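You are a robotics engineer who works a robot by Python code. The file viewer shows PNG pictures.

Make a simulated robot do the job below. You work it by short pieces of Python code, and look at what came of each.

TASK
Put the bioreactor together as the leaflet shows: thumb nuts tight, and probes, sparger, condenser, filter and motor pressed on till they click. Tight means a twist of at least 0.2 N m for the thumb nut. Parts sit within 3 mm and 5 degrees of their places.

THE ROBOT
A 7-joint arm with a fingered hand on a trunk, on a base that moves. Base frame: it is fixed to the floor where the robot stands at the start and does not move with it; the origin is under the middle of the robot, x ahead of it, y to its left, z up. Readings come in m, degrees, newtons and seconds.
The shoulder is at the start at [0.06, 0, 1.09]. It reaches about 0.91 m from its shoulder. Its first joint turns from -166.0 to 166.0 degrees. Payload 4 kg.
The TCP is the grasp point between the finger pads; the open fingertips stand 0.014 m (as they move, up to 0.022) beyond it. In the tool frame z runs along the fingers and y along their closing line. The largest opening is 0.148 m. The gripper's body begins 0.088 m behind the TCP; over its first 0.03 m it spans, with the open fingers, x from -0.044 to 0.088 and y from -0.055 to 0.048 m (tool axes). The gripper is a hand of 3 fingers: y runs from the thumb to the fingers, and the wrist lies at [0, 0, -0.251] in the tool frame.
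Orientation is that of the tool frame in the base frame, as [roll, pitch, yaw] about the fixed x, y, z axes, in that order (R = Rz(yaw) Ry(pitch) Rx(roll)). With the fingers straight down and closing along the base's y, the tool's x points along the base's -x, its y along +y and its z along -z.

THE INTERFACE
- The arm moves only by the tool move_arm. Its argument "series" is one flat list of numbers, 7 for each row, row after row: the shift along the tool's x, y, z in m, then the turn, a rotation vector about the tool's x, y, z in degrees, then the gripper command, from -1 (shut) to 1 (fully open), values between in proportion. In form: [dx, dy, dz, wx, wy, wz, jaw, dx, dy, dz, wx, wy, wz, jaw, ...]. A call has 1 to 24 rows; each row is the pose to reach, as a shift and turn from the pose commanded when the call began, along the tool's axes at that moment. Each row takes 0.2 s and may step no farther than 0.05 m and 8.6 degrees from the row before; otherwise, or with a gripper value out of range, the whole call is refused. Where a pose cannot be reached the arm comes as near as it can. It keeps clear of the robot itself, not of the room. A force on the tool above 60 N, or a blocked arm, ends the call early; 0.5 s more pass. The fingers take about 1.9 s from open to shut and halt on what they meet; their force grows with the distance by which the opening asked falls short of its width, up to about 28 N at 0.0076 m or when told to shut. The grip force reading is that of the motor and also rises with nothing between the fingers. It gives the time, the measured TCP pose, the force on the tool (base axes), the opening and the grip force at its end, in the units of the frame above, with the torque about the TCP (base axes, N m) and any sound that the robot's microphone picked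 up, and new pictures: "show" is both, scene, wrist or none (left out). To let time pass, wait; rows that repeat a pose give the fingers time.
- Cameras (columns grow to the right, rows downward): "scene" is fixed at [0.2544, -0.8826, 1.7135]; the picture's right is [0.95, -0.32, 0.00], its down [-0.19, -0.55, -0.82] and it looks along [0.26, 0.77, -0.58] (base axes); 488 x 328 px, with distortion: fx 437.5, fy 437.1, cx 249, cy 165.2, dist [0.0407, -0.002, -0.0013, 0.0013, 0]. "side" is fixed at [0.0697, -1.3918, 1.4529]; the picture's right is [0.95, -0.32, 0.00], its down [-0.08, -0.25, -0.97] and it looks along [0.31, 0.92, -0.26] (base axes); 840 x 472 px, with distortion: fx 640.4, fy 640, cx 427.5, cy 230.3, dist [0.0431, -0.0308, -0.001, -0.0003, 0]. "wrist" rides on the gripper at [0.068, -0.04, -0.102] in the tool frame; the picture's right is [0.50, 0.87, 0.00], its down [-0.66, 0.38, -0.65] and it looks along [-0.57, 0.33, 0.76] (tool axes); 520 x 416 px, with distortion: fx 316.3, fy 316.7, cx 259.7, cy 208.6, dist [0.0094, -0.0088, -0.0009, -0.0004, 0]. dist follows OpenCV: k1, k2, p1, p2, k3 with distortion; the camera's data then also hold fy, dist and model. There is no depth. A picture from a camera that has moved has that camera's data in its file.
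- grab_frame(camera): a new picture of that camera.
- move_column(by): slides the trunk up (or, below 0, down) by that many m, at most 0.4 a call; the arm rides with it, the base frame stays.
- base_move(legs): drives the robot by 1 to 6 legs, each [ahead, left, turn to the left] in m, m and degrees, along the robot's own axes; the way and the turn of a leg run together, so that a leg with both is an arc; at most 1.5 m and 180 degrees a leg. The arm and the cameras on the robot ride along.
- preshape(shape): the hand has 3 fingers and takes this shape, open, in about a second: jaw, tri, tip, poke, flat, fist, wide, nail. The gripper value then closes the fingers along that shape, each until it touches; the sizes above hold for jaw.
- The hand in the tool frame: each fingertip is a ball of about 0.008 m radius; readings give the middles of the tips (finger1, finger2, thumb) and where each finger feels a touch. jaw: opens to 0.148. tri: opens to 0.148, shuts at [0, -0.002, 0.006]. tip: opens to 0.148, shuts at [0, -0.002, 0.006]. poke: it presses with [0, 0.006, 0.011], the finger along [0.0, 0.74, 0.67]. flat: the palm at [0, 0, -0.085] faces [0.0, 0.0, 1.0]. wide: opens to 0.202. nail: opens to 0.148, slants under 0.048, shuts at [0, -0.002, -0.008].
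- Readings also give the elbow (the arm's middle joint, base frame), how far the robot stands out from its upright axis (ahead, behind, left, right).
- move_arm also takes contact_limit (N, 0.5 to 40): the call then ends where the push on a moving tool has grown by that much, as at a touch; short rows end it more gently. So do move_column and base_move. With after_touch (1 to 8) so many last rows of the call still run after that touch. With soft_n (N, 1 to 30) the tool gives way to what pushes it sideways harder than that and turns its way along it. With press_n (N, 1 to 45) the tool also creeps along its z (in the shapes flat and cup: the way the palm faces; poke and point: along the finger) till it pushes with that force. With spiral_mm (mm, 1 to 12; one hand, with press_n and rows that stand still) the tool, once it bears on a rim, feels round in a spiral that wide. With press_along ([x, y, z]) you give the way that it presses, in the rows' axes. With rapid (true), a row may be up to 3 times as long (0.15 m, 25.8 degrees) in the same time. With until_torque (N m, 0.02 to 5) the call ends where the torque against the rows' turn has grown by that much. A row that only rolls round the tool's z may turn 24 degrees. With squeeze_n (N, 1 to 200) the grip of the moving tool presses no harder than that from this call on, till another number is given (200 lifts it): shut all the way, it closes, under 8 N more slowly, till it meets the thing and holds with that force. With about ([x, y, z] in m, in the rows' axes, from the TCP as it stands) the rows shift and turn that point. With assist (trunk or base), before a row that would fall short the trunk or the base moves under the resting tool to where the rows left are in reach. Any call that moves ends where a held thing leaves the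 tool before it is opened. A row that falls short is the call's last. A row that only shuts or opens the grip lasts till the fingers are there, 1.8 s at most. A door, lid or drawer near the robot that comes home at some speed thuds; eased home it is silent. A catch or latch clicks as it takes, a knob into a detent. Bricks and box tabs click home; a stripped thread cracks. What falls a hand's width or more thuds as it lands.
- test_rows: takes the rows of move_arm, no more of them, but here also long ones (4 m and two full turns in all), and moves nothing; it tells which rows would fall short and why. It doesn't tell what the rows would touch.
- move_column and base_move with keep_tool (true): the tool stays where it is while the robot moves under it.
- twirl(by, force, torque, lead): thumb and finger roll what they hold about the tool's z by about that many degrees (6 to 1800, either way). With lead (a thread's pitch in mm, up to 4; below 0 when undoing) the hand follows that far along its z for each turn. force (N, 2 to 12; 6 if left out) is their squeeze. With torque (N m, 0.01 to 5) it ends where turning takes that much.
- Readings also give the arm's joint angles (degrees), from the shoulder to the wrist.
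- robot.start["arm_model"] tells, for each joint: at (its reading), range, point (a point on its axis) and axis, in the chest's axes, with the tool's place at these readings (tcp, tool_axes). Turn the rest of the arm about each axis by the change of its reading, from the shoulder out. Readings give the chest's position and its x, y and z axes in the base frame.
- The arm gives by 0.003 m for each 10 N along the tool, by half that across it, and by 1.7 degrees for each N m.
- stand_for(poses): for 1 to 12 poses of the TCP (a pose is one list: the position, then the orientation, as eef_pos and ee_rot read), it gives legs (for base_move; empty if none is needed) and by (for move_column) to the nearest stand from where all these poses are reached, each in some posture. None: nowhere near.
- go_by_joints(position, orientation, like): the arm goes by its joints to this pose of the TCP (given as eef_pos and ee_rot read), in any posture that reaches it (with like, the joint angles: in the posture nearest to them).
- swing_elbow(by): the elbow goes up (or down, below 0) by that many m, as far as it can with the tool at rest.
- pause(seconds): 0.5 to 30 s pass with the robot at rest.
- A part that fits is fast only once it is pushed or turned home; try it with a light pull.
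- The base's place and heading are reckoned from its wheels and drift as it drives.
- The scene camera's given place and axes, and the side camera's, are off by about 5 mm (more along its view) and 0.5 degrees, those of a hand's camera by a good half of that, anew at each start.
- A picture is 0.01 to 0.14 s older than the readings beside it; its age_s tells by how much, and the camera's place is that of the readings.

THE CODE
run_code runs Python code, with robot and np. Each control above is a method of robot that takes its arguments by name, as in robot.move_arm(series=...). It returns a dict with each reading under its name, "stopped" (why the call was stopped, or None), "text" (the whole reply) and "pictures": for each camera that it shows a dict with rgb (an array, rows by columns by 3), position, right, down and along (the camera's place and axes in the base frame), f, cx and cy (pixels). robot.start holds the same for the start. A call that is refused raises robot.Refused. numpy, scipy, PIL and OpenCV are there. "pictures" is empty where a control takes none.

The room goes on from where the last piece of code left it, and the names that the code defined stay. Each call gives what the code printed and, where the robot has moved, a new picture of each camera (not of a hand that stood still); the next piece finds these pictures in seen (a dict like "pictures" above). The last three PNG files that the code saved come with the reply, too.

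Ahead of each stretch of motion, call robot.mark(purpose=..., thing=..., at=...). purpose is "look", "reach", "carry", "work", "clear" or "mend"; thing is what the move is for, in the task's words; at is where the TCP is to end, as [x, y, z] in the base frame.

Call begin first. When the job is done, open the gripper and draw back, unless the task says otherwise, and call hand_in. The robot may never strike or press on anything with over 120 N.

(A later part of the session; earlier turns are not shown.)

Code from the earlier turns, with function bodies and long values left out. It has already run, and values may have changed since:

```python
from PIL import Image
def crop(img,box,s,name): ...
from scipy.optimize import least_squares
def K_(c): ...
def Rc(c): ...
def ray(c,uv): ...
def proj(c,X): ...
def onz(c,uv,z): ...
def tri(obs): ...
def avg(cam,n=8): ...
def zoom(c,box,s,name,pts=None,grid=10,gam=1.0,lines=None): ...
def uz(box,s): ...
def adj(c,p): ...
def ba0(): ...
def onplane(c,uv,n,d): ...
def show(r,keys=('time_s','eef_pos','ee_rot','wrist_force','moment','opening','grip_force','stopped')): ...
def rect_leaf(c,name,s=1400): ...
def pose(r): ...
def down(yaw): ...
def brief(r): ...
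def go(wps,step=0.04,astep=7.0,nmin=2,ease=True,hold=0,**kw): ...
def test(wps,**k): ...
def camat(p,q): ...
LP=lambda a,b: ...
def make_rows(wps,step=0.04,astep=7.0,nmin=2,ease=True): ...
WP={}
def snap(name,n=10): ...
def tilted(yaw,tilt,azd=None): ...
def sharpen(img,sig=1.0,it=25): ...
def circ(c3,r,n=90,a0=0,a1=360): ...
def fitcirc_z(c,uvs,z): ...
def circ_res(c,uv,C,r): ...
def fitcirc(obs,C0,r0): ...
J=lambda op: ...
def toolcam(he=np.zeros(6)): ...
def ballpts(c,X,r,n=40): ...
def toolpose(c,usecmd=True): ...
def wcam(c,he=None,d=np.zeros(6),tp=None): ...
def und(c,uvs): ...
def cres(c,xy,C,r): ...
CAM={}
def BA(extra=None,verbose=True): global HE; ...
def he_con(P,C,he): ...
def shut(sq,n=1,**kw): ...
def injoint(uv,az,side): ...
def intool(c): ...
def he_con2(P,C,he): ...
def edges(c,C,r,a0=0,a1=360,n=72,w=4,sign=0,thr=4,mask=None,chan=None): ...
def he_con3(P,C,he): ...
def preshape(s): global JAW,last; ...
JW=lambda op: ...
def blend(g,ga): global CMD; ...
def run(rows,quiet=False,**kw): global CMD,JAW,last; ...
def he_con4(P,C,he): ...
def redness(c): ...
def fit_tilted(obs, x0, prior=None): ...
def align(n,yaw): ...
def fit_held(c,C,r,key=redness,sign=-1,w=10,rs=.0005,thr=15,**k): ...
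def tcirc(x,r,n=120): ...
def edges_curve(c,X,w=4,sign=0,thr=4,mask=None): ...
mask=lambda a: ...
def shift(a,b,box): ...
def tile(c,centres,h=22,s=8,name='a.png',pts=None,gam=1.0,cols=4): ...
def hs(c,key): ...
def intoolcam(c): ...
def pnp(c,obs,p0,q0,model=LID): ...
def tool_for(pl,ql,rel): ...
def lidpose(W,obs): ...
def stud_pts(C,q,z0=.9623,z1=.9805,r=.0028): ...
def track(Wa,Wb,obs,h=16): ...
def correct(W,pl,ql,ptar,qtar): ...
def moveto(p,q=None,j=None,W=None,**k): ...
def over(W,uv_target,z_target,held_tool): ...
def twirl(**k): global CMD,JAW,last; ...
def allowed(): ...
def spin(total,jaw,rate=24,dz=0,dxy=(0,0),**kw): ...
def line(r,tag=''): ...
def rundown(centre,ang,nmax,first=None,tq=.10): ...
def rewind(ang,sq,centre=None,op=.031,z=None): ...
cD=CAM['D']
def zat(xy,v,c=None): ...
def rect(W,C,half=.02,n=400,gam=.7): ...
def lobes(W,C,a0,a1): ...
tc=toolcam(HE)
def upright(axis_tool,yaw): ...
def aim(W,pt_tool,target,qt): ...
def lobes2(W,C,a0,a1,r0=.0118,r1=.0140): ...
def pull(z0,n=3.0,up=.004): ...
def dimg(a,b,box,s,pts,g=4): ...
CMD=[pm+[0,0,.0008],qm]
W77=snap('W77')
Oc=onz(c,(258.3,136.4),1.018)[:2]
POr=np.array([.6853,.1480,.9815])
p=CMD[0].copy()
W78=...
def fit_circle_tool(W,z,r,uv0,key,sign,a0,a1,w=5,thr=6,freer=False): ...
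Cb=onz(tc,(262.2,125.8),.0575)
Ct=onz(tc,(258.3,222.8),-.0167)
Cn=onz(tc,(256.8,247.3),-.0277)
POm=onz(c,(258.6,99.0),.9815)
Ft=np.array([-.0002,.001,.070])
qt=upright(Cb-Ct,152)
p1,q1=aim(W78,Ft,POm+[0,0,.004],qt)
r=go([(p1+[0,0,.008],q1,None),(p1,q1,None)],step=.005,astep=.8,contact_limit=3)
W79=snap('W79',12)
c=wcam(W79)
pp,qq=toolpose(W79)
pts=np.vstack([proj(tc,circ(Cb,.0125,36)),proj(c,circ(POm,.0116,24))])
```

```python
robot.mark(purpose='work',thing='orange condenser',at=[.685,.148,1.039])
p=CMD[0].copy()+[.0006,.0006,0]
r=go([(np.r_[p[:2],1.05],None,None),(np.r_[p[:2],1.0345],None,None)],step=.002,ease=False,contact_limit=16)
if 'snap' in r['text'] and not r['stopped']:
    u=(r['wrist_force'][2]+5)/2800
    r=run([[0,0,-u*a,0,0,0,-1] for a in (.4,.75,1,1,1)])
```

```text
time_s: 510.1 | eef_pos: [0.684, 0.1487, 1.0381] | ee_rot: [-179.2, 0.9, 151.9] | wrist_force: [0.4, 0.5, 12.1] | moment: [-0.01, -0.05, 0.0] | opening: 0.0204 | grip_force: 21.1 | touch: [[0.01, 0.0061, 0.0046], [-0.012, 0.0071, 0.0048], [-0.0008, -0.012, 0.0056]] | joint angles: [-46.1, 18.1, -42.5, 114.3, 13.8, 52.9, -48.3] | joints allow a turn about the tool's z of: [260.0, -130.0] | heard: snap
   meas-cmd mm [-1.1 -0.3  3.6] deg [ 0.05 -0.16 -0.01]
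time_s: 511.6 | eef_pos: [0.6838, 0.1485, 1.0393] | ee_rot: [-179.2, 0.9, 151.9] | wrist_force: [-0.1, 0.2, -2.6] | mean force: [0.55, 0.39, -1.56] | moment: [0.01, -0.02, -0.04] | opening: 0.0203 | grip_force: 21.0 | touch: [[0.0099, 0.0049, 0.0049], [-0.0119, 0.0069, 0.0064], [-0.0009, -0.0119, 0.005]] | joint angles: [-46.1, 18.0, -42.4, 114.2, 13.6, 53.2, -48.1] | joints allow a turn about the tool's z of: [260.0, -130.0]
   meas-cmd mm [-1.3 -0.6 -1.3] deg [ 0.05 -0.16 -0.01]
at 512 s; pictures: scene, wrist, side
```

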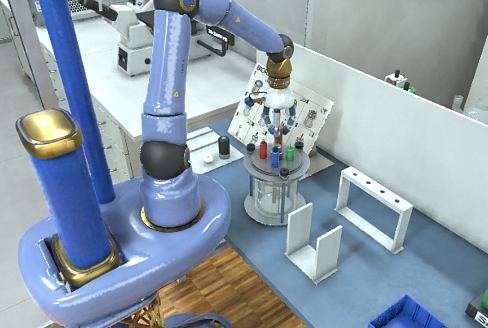

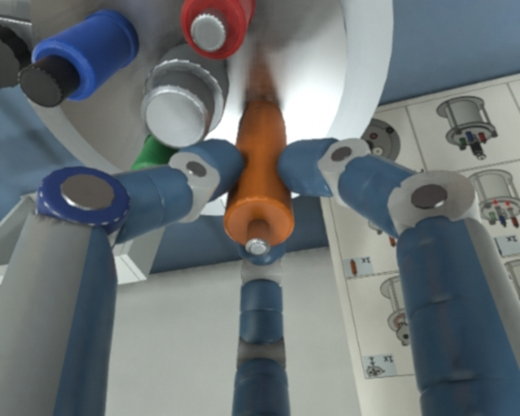

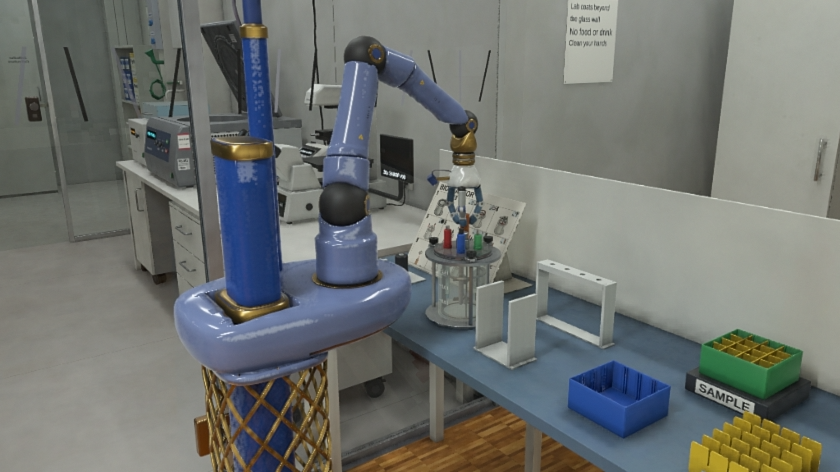

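```python
u=.0013
r=run([[0,0,-u*a,0,0,0,-1] for a in (.6,1,1,1)])
W80=snap('W80',10); c=wcam(W80)
print('nipple',onz(c,(257.2,247),1.0668))
# filter, from stored close pictures
ims=[]
for n in ('W12','W36','W48','W13','W20','W44'):
    W=WP[n]; c=CAM.get(n) or wcam(W); uv=proj(c,[.5236,.4137,.808])[0]; u_,v_=int(uv[0]),int(uv[1]); print(n,uv,c['position'])
    ims.append(np.array(zoom(W,(u_-50,v_-50,u_+50,v_+50),5,None,gam=1.3,pts=proj(c,[[.5236,.4137,z] for z in (.7875,.7975,.8075,.8212)]))))
Image.fromarray(np.vstack([np.hstack(ims[:3]),np.hstack(ims[3:])])).save('a.png')
```

```text
time_s: 512.9 | eef_pos: [0.6838, 0.1482, 1.0395] | ee_rot: [-179.2, 0.8, 151.9] | wrist_force: [0.6, 1.6, -5.7] | mean force: [0.3, 1.73, -5.28] | moment: [0.0, -0.03, -0.03] | opening: 0.0201 | grip_force: 21.0 | touch: [[0.0103, 0.0052, 0.0052], [-0.0122, 0.0074, 0.0058], [-0.0007, -0.0115, 0.0055]] | joint angles: [-46.0, 17.9, -42.4, 114.2, 13.6, 53.2, -48.2] | joints allow a turn about the tool's z of: [260.0, -130.0]
   meas-cmd mm [-1.1 -0.9 -2.2] deg [ 0.08 -0.02 -0.01]
nipple [0.6865 0.1481 1.0668]
W12 [58.0176 80.3807] [0.4397 0.5102 0.9866]
W36 [298.4618 240.8192] [0.377  0.4008 0.9449]
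W48 [ 96.458  279.7819] [0.3224 0.5395 0.9559]
W13 [ 14.9309 238.2149] [0.4408 0.5483 0.9114]
W20 [ 95.1416 327.0586] [0.4745 0.6087 0.9047]
W44 [244.9693 268.0006] [0.3527 0.4872 0.9568]
at 513 s; pictures: scene, wrist, side, a.png
```

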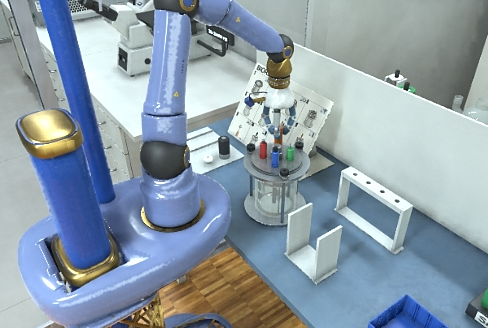

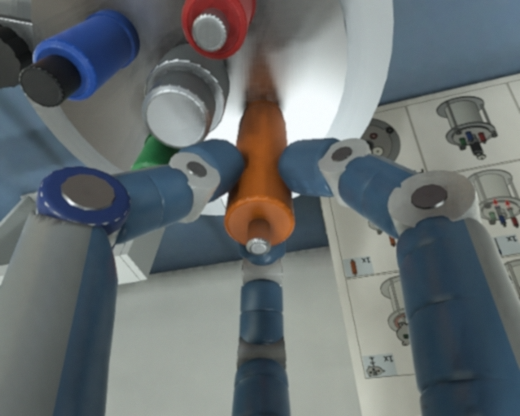

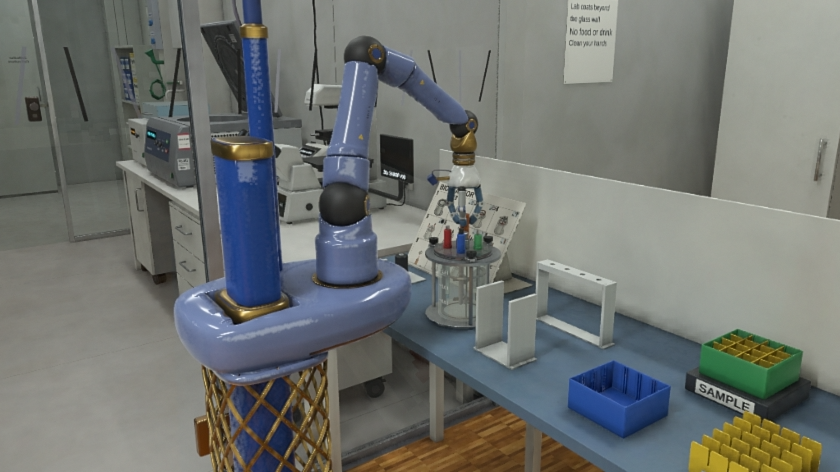

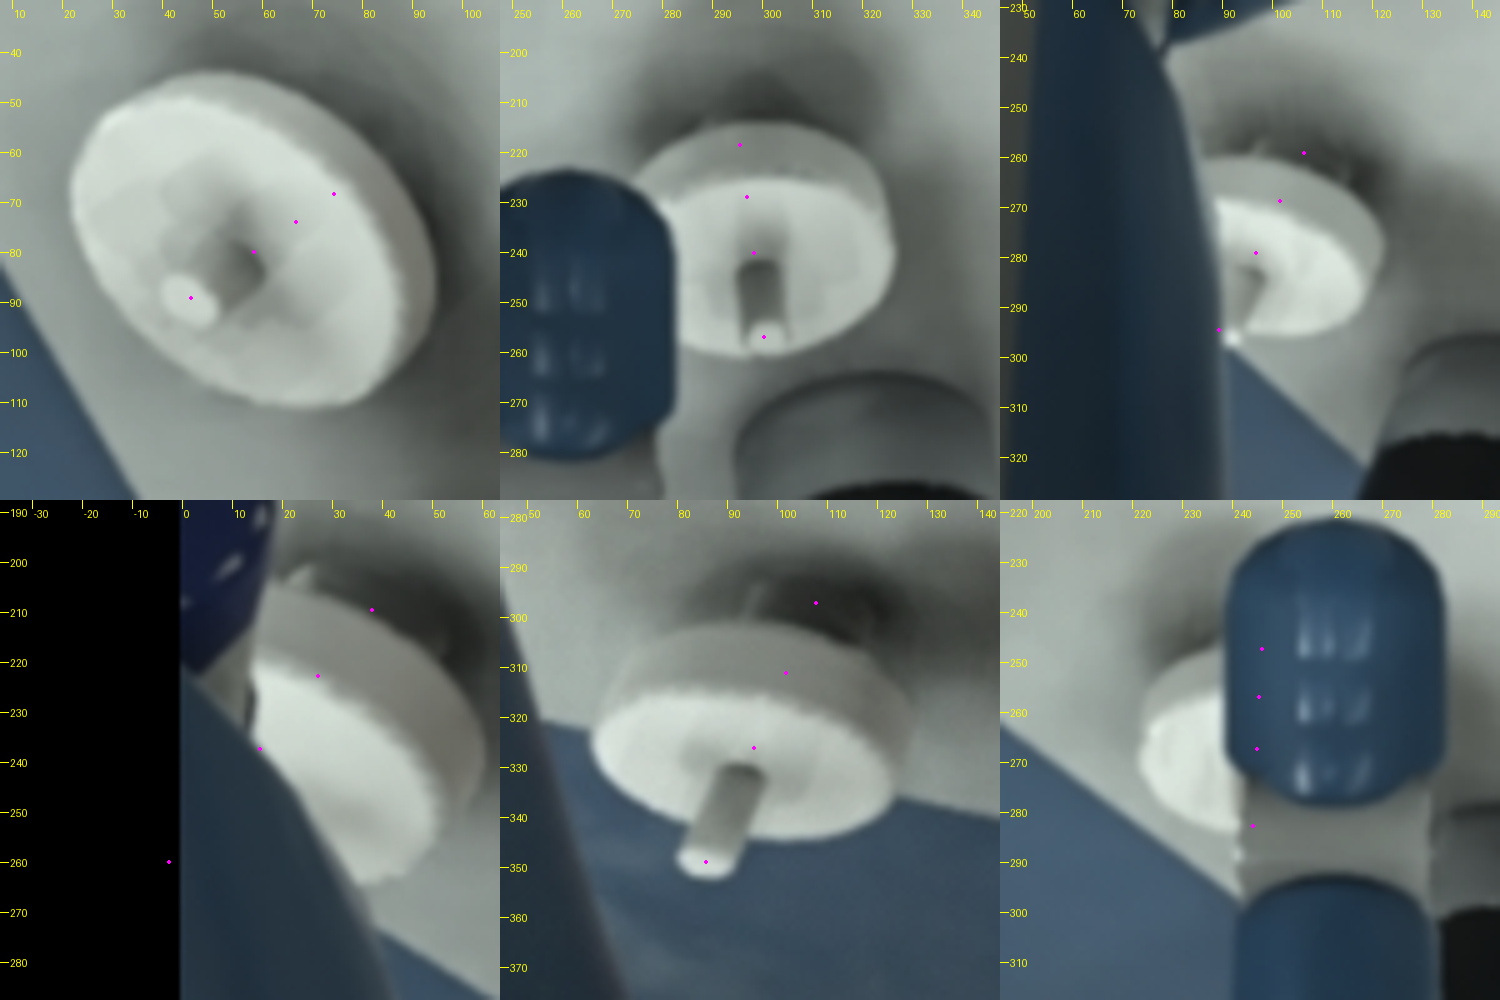

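```python
robot.mark(purpose='clear',thing='orange condenser',at=[.684,.148,1.09])
r=run([[0,0,.0015,0,0,0,J(.037)]],quiet=True); line(r)
Fc=np.array([.5236,.4137])
robot.mark(purpose='reach',thing='white filter',at=[*Fc,.812])
wps=[([.684,.149,1.088],None,J(.04)),([.60,.27,1.06],down(138),J(.05)),([.53,.395,.93],down(121),J(.053)),([Fc[0],Fc[1]-.001,.862],down(118),J(.053))]
r=go(wps,step=.04)
W81=snap('W81'); c=wcam(W81)
pts=np.vstack([proj(c,circ([*Fc,z],rr,28)) for z,rr in ((.8215,.003),(.81,.018),(.80,.018))])
zoom(W81,(200,60,320,200),6,'a.png',gam=1.3,pts=pts)
S2=avg('side',12); zoom(S2,(420,200,510,280),8,'b.png')
```

```text
513.6 [0.685, 0.149, 1.0403] yaw 151.9 F [0.1, 0.9, 0.1] M [-0.01, -0.02, -0.01] grip 0.1 j [-46 -42 -48] None
time_s: 517.3 | eef_pos: [0.5234, 0.4122, 0.8606] | ee_rot: [-179.9, 0.1, 118.0] | wrist_force: [-0.2, -0.4, 0.3] | moment: [0.02, 0.01, 0.03] | opening: 0.0518 | grip_force: 0.1 | joint angles: [-69.3, 48.1, -27.0, 101.0, 32.5, 38.9, 13.2] | joints allow a turn about the tool's z of: [180.0, -260.0]
   meas-cmd mm [-0.2 -0.5 -1.4] deg [-0.14  0.04 -0.  ]
at 517 s; pictures: scene, wrist, side, a.png, b.png
```

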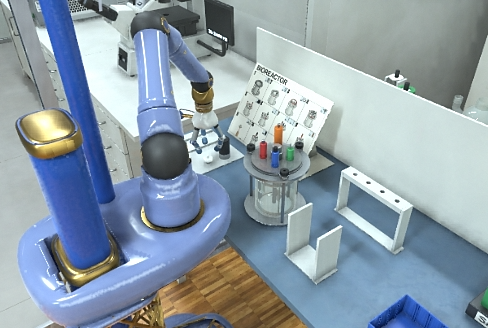

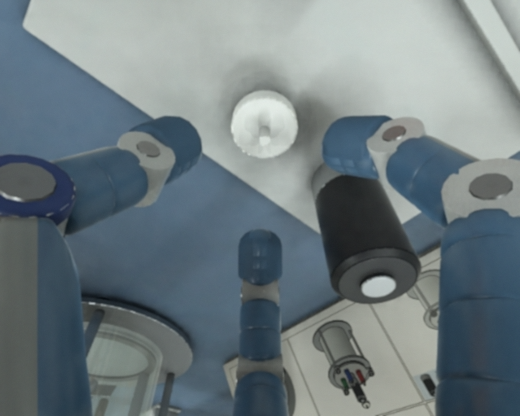

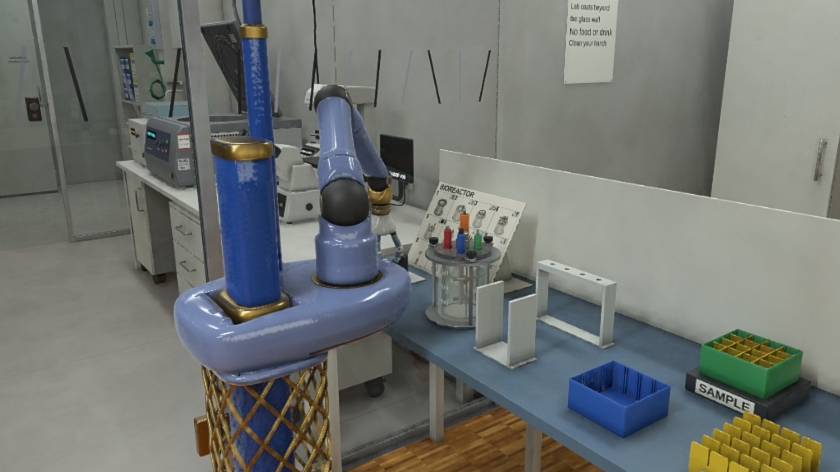

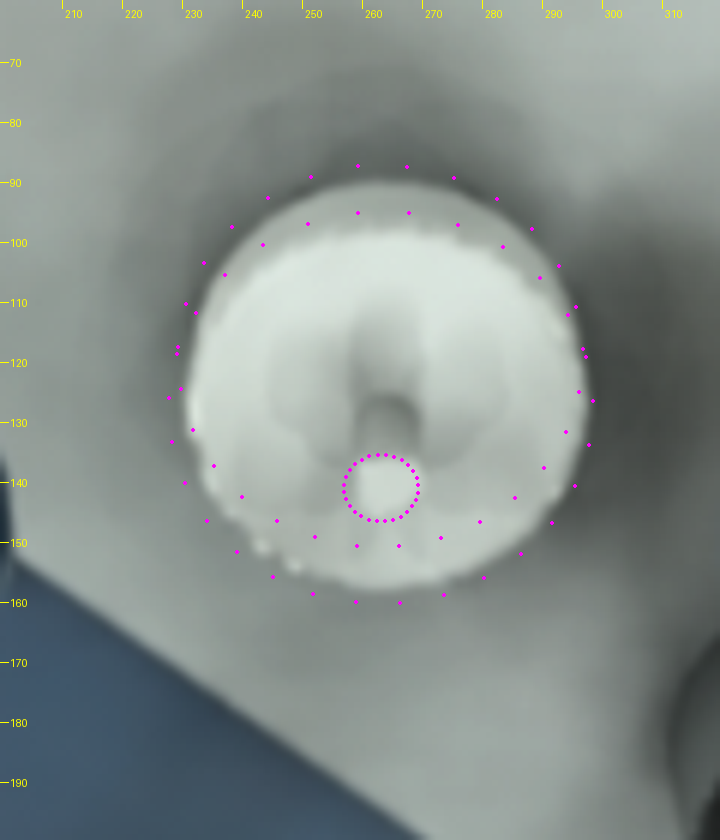

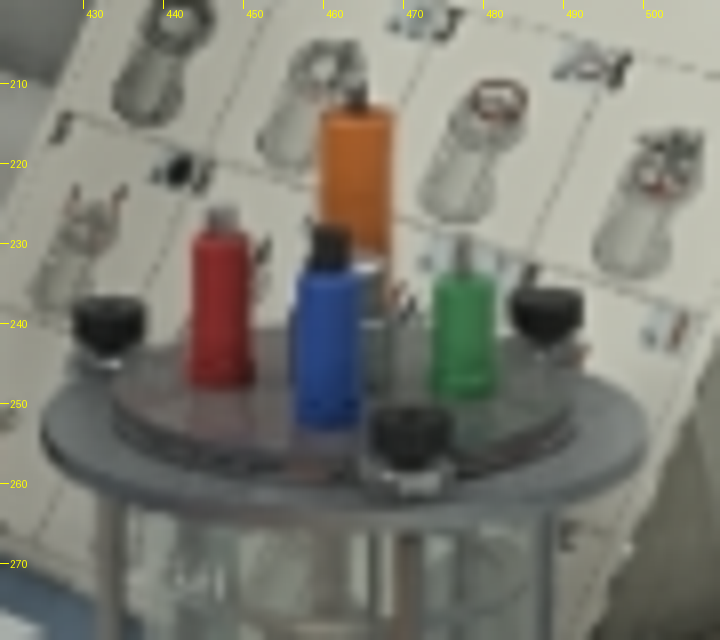

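```python
c=wcam(W81); Fc=onz(c,(264.2,128.6),.8098)[:2]; print(Fc,onz(c,(264.1,140.6),.8215))
p=np.r_[Fc,.812]-(toolpose(W81)[0]-CMD[0])
r=go([(p+[0,0,.025],down(118),None),(p,down(118),None)],step=.016)
W82=snap('W82'); c=wcam(W82); print(toolpose(W82)[0])
pts=np.vstack([proj(c,circ([*Fc,z],rr,28)) for z,rr in ((.8215,.003),(.8098,.017),(.80,.017))])
zoom(W82,(180,110,340,270),5,'a.png',gam=1.3,pts=pts)
```

```text
[0.5234 0.4145] [0.5237 0.4142 0.8215]
time_s: 518.5 | eef_pos: [0.5237, 0.4113, 0.8141] | ee_rot: [-179.9, 0.1, 118.0] | wrist_force: [-0.1, -0.1, 1.0] | moment: [0.01, 0.0, -0.01] | opening: 0.0518 | grip_force: 0.2 | joint angles: [-67.4, 54.3, -24.3, 99.3, 36.3, 34.4, 10.5] | joints allow a turn about the tool's z of: [180.0, -260.0]
   meas-cmd mm [ 0.2 -2.7  2.1] deg [-0.14  0.04 -0.  ]
[0.5234 0.4129 0.8137]
at 518 s; pictures: scene, wrist, side, a.png
```

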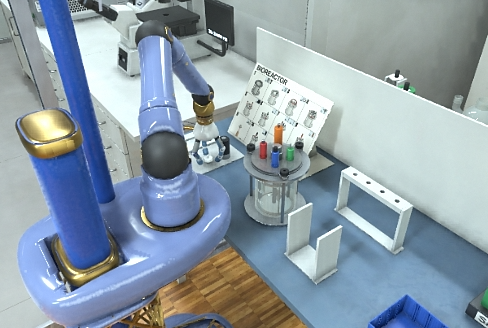

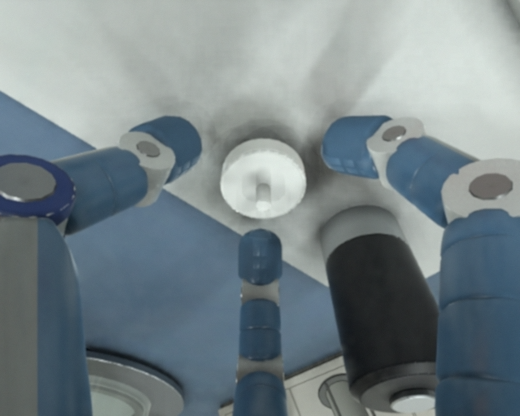

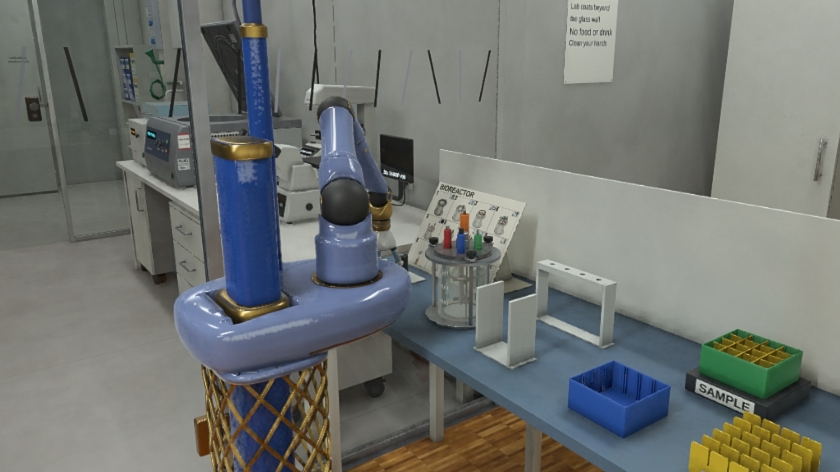

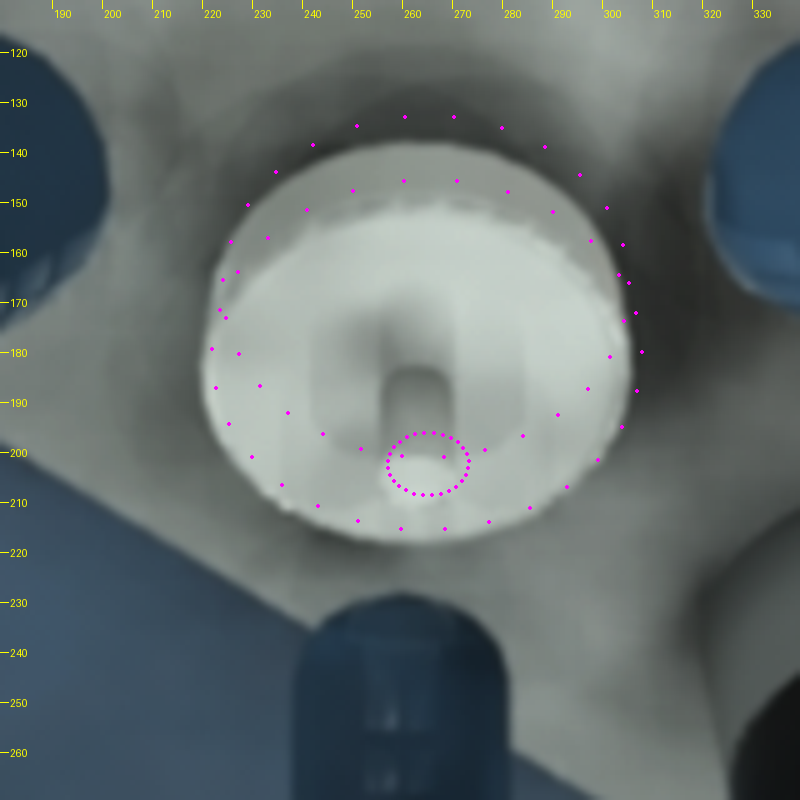

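```python
print(onz(tc,(263.2,186.5),.003))
r=run([[0,0,.001,0,0,0,J(.046)],[0,0,.001,0,0,0,-1]],squeeze_n=17); print(r['fingertips']); zg=r['eef_pos'][2]
W83=snap('W83')
ON=np.array([.6856,.1483,1.0668])
robot.mark(purpose='carry',thing='white filter',at=[*ON[:2],1.082])
p=CMD[0].copy()
wps=[([p[0],p[1],.86],None,None),([.535,.385,.95],down(121),None),([.60,.27,1.10],down(135),None),([.672,.168,1.14],down(148),None),([*ON[:2],1.126],down(150),None)]
r=go(wps,step=.04)
W84=snap('W84',16); c=wcam(W84)
zoom(W84,(205,85,320,235),6,'a.png',pts=np.vstack([proj(c,circ(ON,.0035,16)),proj(c,circ(ON-[0,0,.011],.0125,24))]),gam=1.2)
S2=avg('side',16)
col=np.array([[*ON[:2],z] for z in np.arange(1.0568,1.14,.01)])
zoom(S2,(440,170,490,230),12,'b.png',pts=proj(cD,col))
```

```text
[0.0005 0.0005 0.003 ]
time_s: 520.5 | eef_pos: [0.5222, 0.4129, 0.8115] | ee_rot: [-179.9, 0.0, 118.0] | wrist_force: [-1.9, -1.4, 0.3] | moment: [-0.02, 0.04, 0.0] | opening: 0.0301 | grip_force: 16.5 | touch: [[0.0154, 0.0099, 0.0048], [-0.0151, 0.0085, 0.0039], [-0.0003, -0.0143, 0.0045]] | joint angles: [-67.3, 54.4, -24.1, 99.4, 36.3, 34.3, 10.4] | joints allow a turn about the tool's z of: [180.0, -260.0]
   meas-cmd mm [-1.4 -0.5  0. ] deg [-0.01  0.08  0.  ]
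[[0.0194, 0.0117, 0.0054], [-0.0196, 0.012, 0.0049], [0.0002, -0.0185, 0.0052]]
time_s: 523.8 | eef_pos: [0.685, 0.1468, 1.1243] | ee_rot: [179.8, -0.4, 150.2] | wrist_force: [-0.9, 0.1, 0.0] | moment: [-0.03, -0.01, 0.0] | opening: 0.0301 | grip_force: 17.0 | touch: [[0.0152, 0.0095, 0.0047], [-0.0158, 0.0096, 0.004], [-0.0003, -0.0138, 0.0045]] | joint angles: [-50.5, 11.2, -47.7, 105.8, 9.5, 67.0, -43.7] | joints allow a turn about the tool's z of: [260.0, -130.0]
   meas-cmd mm [-0.6 -1.5 -1.7] deg [0.37 0.25 0.2 ]
at 524 s; pictures: scene, wrist, side, a.png, b.png
```

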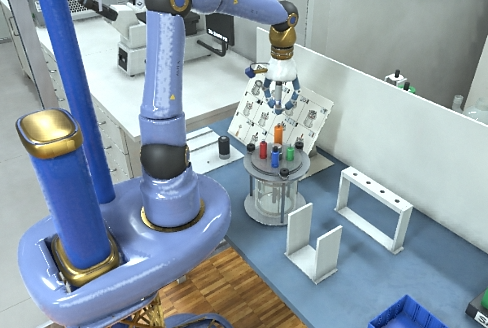

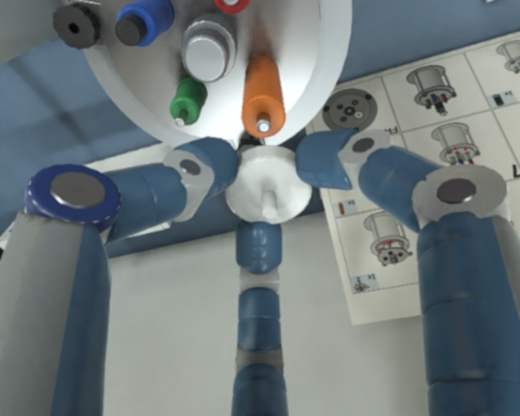

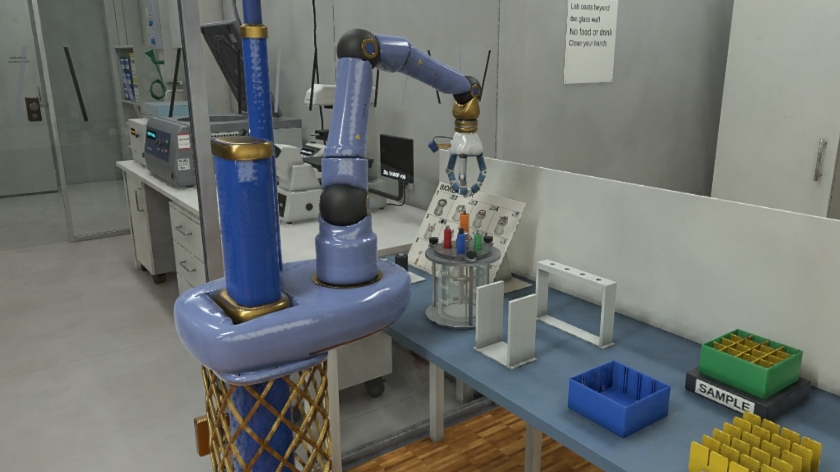

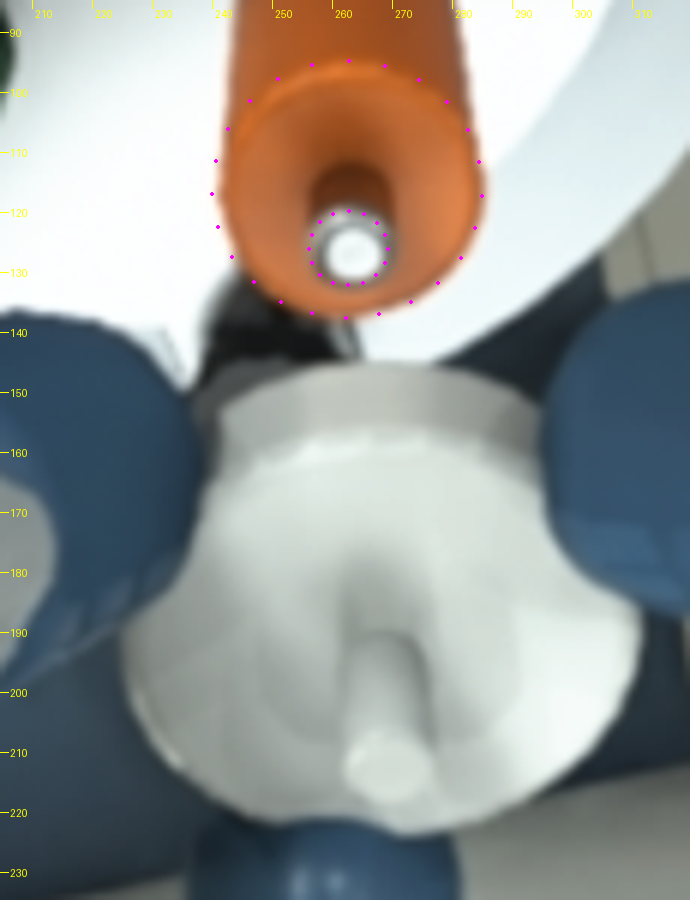

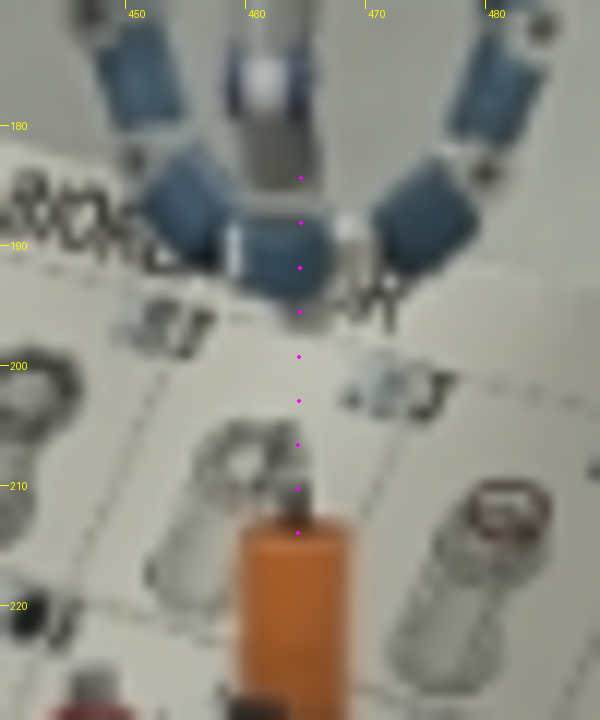

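```python
def toolview(W):
    t=dict(W); t.update({k_:tc[k_] for k_ in ('position','right','down','along')}); return t
t=toolview(W84)
C0=onz(tc,(268.3,192.3),.0017); print(C0)
def okm(a): return not(240<a[0]<284 and a[1]>212) and a[1]>193
e1=edges(t,C0,.017,n=120,w=4,sign=-1,thr=8,mask=okm)
e2=edges(t,C0,.017,n=120,w=4,sign=-1,thr=3,mask=lambda a:246<a[0]<290 and a[1]<175)
e3=edges(t,C0+[0,0,.01],.017,n=120,w=4,sign=-1,thr=8,mask=lambda a:(244<a[0]<262 or 280<a[0]<292) and a[1]<160)
print(len(e1),len(e2),len(e3))
def model(x):
    n=np.array([x[3],x[4],1.]); n/=np.linalg.norm(n); return x[:3],n
def cres_(uv,C,n,r):
    xy=und(tc,uv); d=np.c_[xy,np.ones(len(xy))]@Rc(tc); o=tc['position']; tt=((C-o)@n)/(d@n); X=o+d*tt[:,None]; return (np.linalg.norm(X-C,axis=1)-r)/tt*316
def res(x):
    C,n=model(x)
    return np.r_[cres_(e1,C,n,x[5]),cres_(e2,C,n,x[5]),cres_(e3,C+n*x[6],n,x[5]),2*(proj(tc,C-n*.0118)[0]-[269.3,212.5]),(x[5]-.017)/.0002,(x[6]-.01)/.0005,(x[2]-.0017)/.001]
s=least_squares(res,np.r_[C0,0,0,.017,.01],x_scale=.001,loss='soft_l1'); C,n=model(s.x); print(s.x,np.degrees(n[:2]),s.fun.std())
# same fit on the picture before the grip, where the filter stood upright
t2=toolview(W82); C2=onz(tc,(263.2,186.5),.003)
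f1=edges(t2,C2,.017,n=120,w=4,sign=-1,thr=8,mask=lambda a:a[1]>187); f2_=edges(t2,C2,.017,n=120,w=4,sign=-1,thr=3,mask=lambda a:241<a[0]<285 and a[1]<170); f3_=edges(t2,C2+[0,0,.01],.017,n=120,w=4,sign=-1,thr=8,mask=lambda a:238<a[0]<288 and a[1]<155)
def res2(x):
    C,n=model(x)
    return np.r_[cres_(f1,C,n,x[5]),cres_(f2_,C,n,x[5]),cres_(f3_,C+n*x[6],n,x[5]),2*(proj(tc,C-n*.0118)[0]-[263.2,205.8]),(x[5]-.017)/.0002,(x[6]-.01)/.0005,(x[2]-.003)/.001]
s2=least_squares(res2,np.r_[C2,0,0,.017,.01],x_scale=.001,loss='soft_l1'); print(s2.x,np.degrees(s2.x[3:5]),s2.fun.std())
zoom(W84,(215,135,320,235),7,'a.png',pts=np.vstack([e1,e2,e3,proj(tc,C-n*.0118)]),gam=1.2)
c=wcam(W84); ONm=onz(c,(263.2,126.6),1.0668); print(ONm,onz(c,(263.3,116.6),1.056))
```

```text
[-0.0001  0.0032  0.0017]
36 17 15
[-0.0008  0.0034  0.0018 -0.0146 -0.0302  0.0171  0.0087] [-0.8379 -1.7289] 0.7656717679319665
[-0.0007  0.0011  0.004   0.0173 -0.0329  0.017   0.0095] [ 0.9893 -1.884 ] 0.5218697511921639
[0.6859 0.1486 1.0668] [0.6852 0.1488 1.056 ]
at 524 s; pictures: a.png
```

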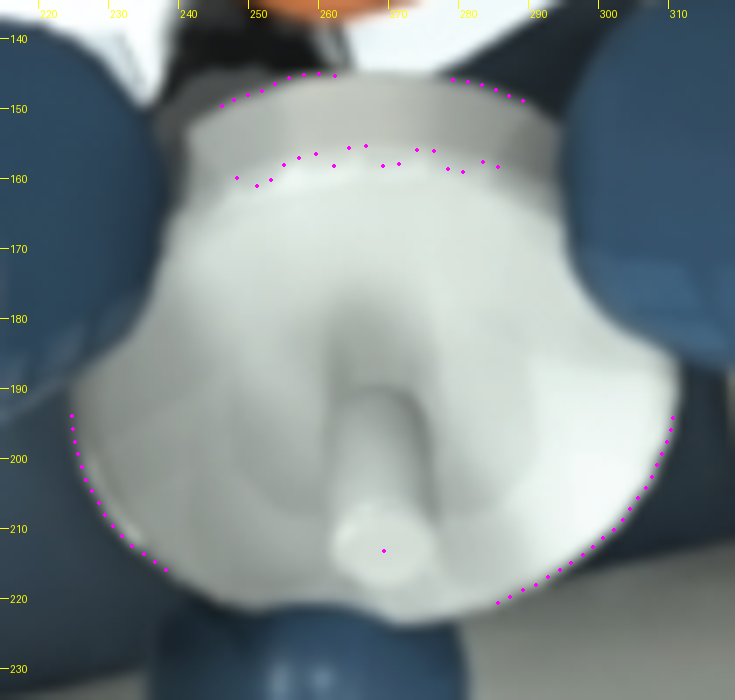

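```python
Ft=np.array([-.0008,.0032,.024]); ONm=np.array([.6857,.1486,1.0668])
p1,q1=aim(W84,Ft,ONm+[0,0,.004],down(150)); print(p1-CMD[0])
r=go([(p1+[0,0,.012],q1,None),(p1,q1,None)],step=.008)
W85=snap('W85',16); c=wcam(W85); pp,qq=toolpose(W85); print(pp+qq.apply(Ft),shift(W84,W85,(255,185,285,222)))
zoom(W85,(205,65,320,235),5,'a.png',pts=np.vstack([proj(c,circ(ONm-[0,0,.011],.0125,24)),proj(c,circ(ONm-[0,0,.0853],.0125,24))]),gam=1.2)
S2=avg('side',24); C2=avg('scene',24)
col=np.array([[*ONm[:2],z] for z in np.arange(1.0368,1.11,.01)])
a=zoom(S2,(450,192,480,224),20,None,pts=proj(cD,col),grid=5); b=zoom(C2,(265,105,295,137),20,None,pts=proj(CAM['S'],col),grid=5)
im=Image.new('RGB',(1200,640)); im.paste(a,(0,0)); im.paste(b,(600,0)); im.save('b.png')
```

```text
[-0.0014 -0.001  -0.0299]
time_s: 525.1 | eef_pos: [0.6828, 0.1482, 1.0962] | ee_rot: [-179.8, 0.2, 150.3] | wrist_force: [0.5, -0.4, -0.2] | moment: [0.02, 0.02, 0.01] | opening: 0.0302 | grip_force: 16.5 | touch: [[0.0157, 0.0087, 0.005], [-0.0146, 0.0096, 0.004], [0.0001, -0.0139, 0.0051]] | joint angles: [-50.0, 13.0, -46.7, 109.3, 10.3, 62.2, -44.0] | joints allow a turn about the tool's z of: [270.0, -130.0]
   meas-cmd mm [-1.   2.   1.3] deg [-0.08  0.08  0.37]
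[0.6856 0.15   1.0716] [-0.15 -0.63]
at 525 s; pictures: scene, wrist, side, a.png, b.png
```

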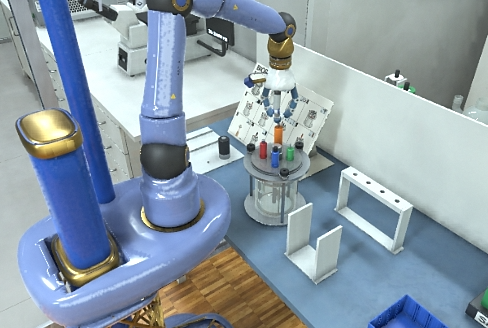

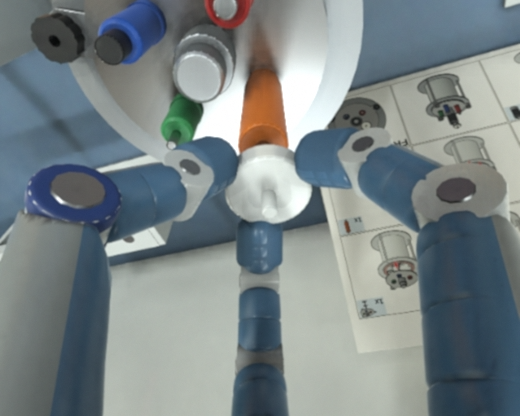

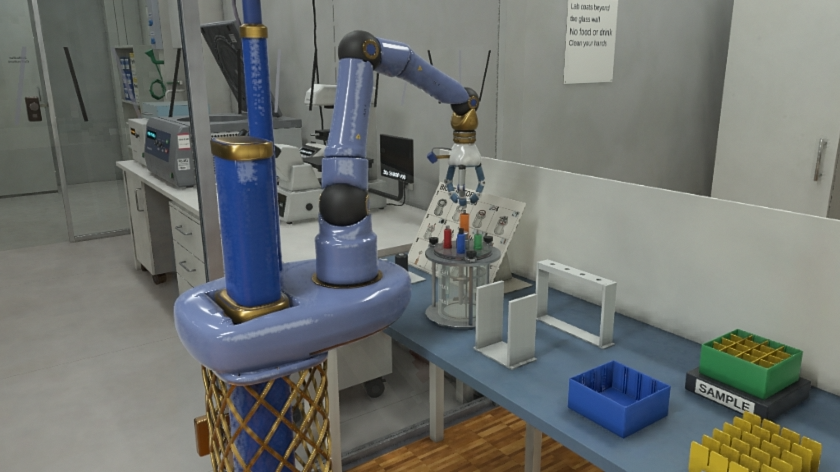

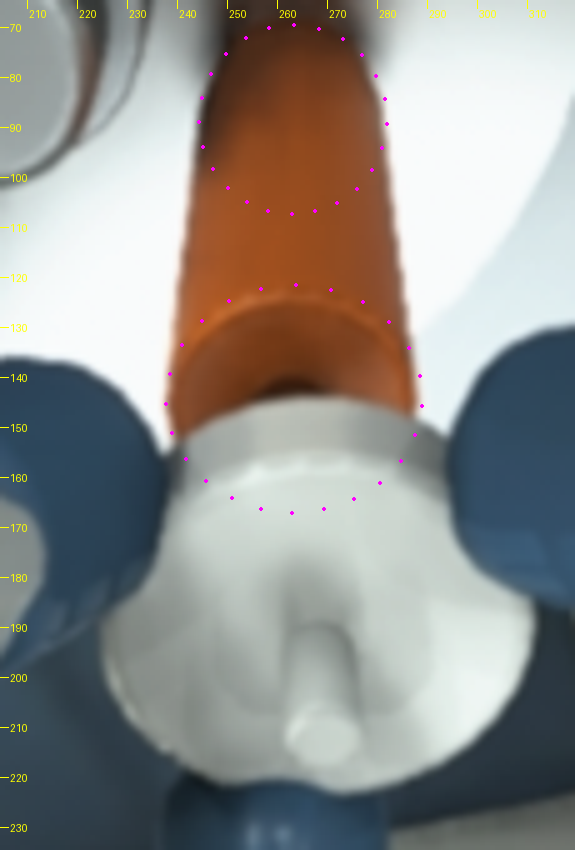

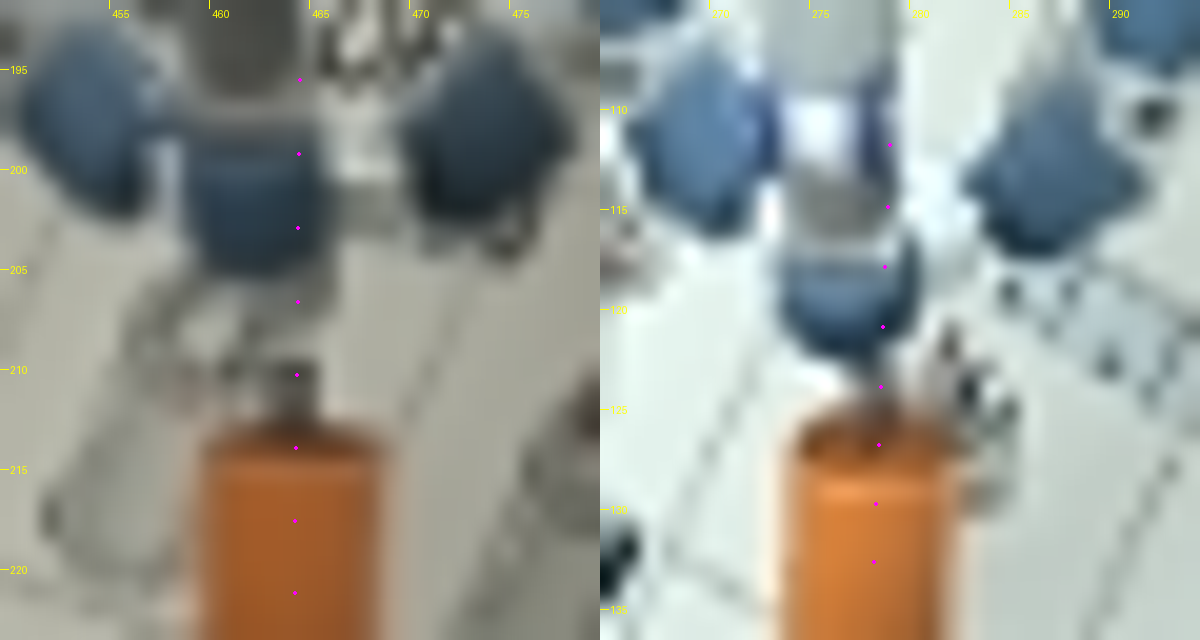

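```python
Xn=onz(tc,(263.1,146.3),.0395); print(Xn); d=qq.apply(np.r_[(Xn-Ft)[:2],0]); print(d)
robot.mark(purpose='work',thing='white filter',at=[.683,.147,1.081])
p=CMD[0].copy(); p[:2]+=d[:2]*.85
r=go([(np.r_[p[:2],1.094],None,None),(np.r_[p[:2],1.079],None,None)],step=.0015,ease=False,contact_limit=3)
```

```text
[-0.0018  0.0021  0.0395]
[ 0.0003 -0.0015  0.    ]
time_s: 527.5 | eef_pos: [0.6838, 0.147, 1.0864] | ee_rot: [-179.9, 0.2, 150.3] | wrist_force: [0.4, 0.1, -1.3] | moment: [0.0, -0.04, 0.0] | opening: 0.0302 | grip_force: 16.9 | touch: [[0.0153, 0.0087, 0.0055], [-0.0156, 0.0085, 0.0038], [-0.0003, -0.0136, 0.0048]] | joint angles: [-49.3, 13.7, -46.4, 110.2, 11.0, 60.7, -44.9] | joints allow a turn about the tool's z of: [270.0, -130.0] | stopped in row 9: the force on the tool changed by as much as was asked; the commanded pose now lies on the row's line, as far along as the tool got
   meas-cmd mm [-0.1  1.7  7.4] deg [0.03 0.01 0.26]
   (CMD reset)
at 527 s; pictures: scene, wrist, side
```

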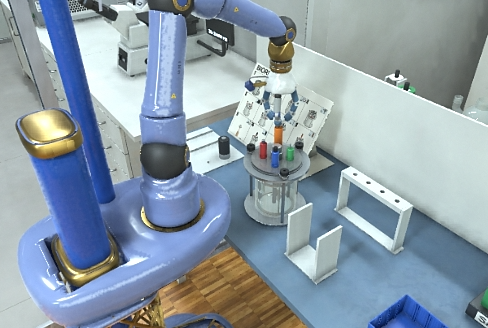

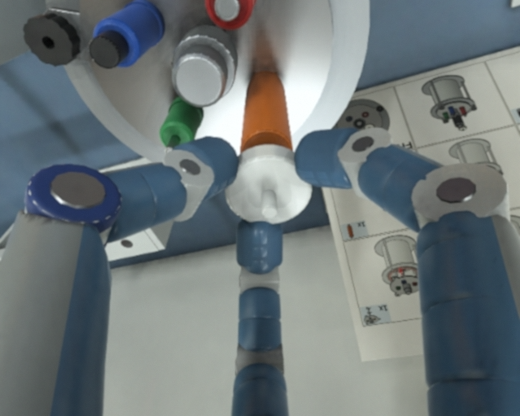

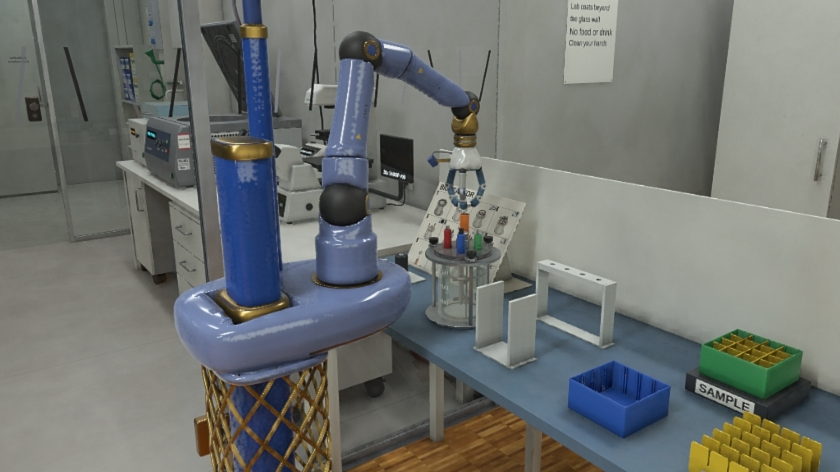

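```python
p=CMD[0].copy()
r=go([(np.r_[p[:2],1.077],None,None)],step=.0015,ease=False,contact_limit=15)
W86=snap('W86',10); print(shift(W85,W86,(255,185,285,222)))
```

```text
time_s: 529.2 | eef_pos: [0.6849, 0.1452, 1.0791] | ee_rot: [-179.9, 0.2, 150.2] | wrist_force: [0.5, 2.1, 1.7] | moment: [0.09, -0.03, 0.01] | opening: 0.03 | grip_force: 17.0 | touch: [[0.0159, 0.009, 0.0045], [-0.0147, 0.009, 0.0042], [0.0004, -0.0144, 0.0043]] | joint angles: [-48.7, 14.3, -46.0, 111.2, 11.6, 59.3, -45.6] | joints allow a turn about the tool's z of: [270.0, -130.0] | heard: snap
   meas-cmd mm [ 1.1 -1.8  2.1] deg [-0.   0.  -0.1]
[-0.48  0.6 ]
at 529 s; pictures: scene, wrist, side
```

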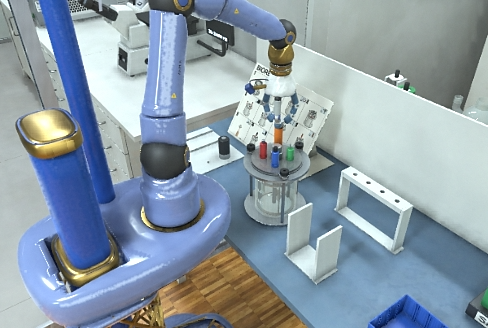

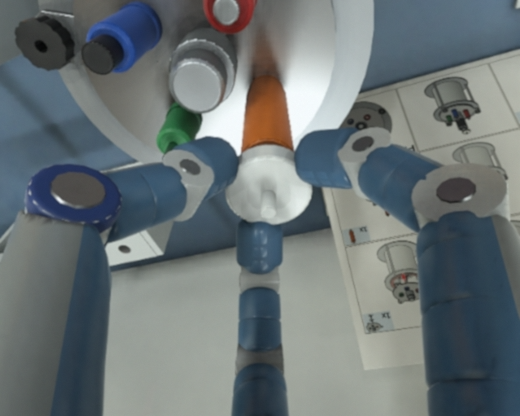

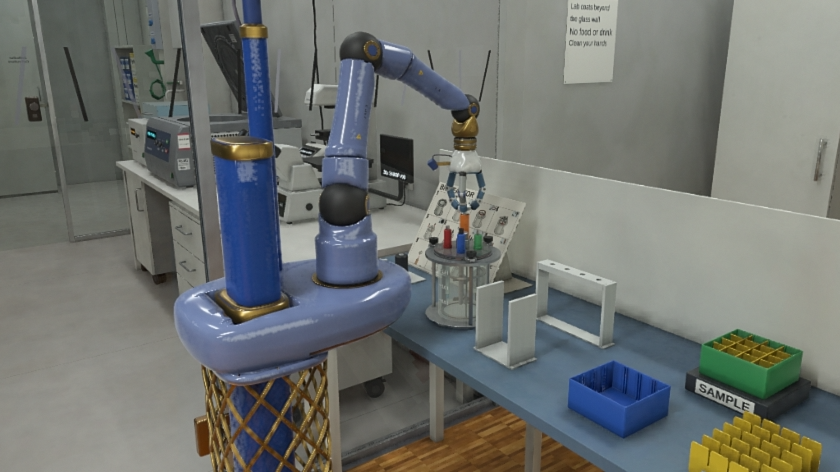

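```python
r=run([[0,0,.002*a,0,0,0,-1] for a in (.5,1,1,1)])
u=(r['wrist_force'][2]+3.5)/2600
r=run([[0,0,-u*a,0,0,0,-1] for a in (.4,.75,1,1,1)])
```

```text
time_s: 530.1 | eef_pos: [0.685, 0.1454, 1.0786] | ee_rot: [-179.9, 0.2, 150.2] | wrist_force: [0.5, -0.3, 5.9] | mean force: [1.06, 0.72, 6.43] | moment: [0.03, -0.06, -0.02] | opening: 0.0302 | grip_force: 17.2 | touch: [[0.016, 0.0086, 0.005], [-0.0151, 0.0091, 0.004], [0.0001, -0.0136, 0.0047]] | joint angles: [-48.7, 14.4, -45.9, 111.1, 11.8, 59.2, -45.6] | joints allow a turn about the tool's z of: [260.0, -130.0]
   meas-cmd mm [ 1.  -1.3  3.2] deg [-0.   -0.   -0.07]
time_s: 531.2 | eef_pos: [0.685, 0.1456, 1.0793] | ee_rot: [-179.8, 0.2, 150.2] | wrist_force: [0.9, -1.1, -1.8] | mean force: [1.19, -0.49, -1.98] | moment: [0.01, 0.0, -0.02] | opening: 0.0299 | grip_force: 17.2 | touch: [[0.0157, 0.0092, 0.0044], [-0.0148, 0.009, 0.004], [0.0, -0.0138, 0.0051]] | joint angles: [-48.7, 14.3, -45.9, 111.0, 11.6, 59.4, -45.5] | joints allow a turn about the tool's z of: [260.0, -130.0]
   meas-cmd mm [ 1.  -1.1  0.3] deg [-0.09  0.05 -0.07]
at 531 s; pictures: scene, wrist, side
```

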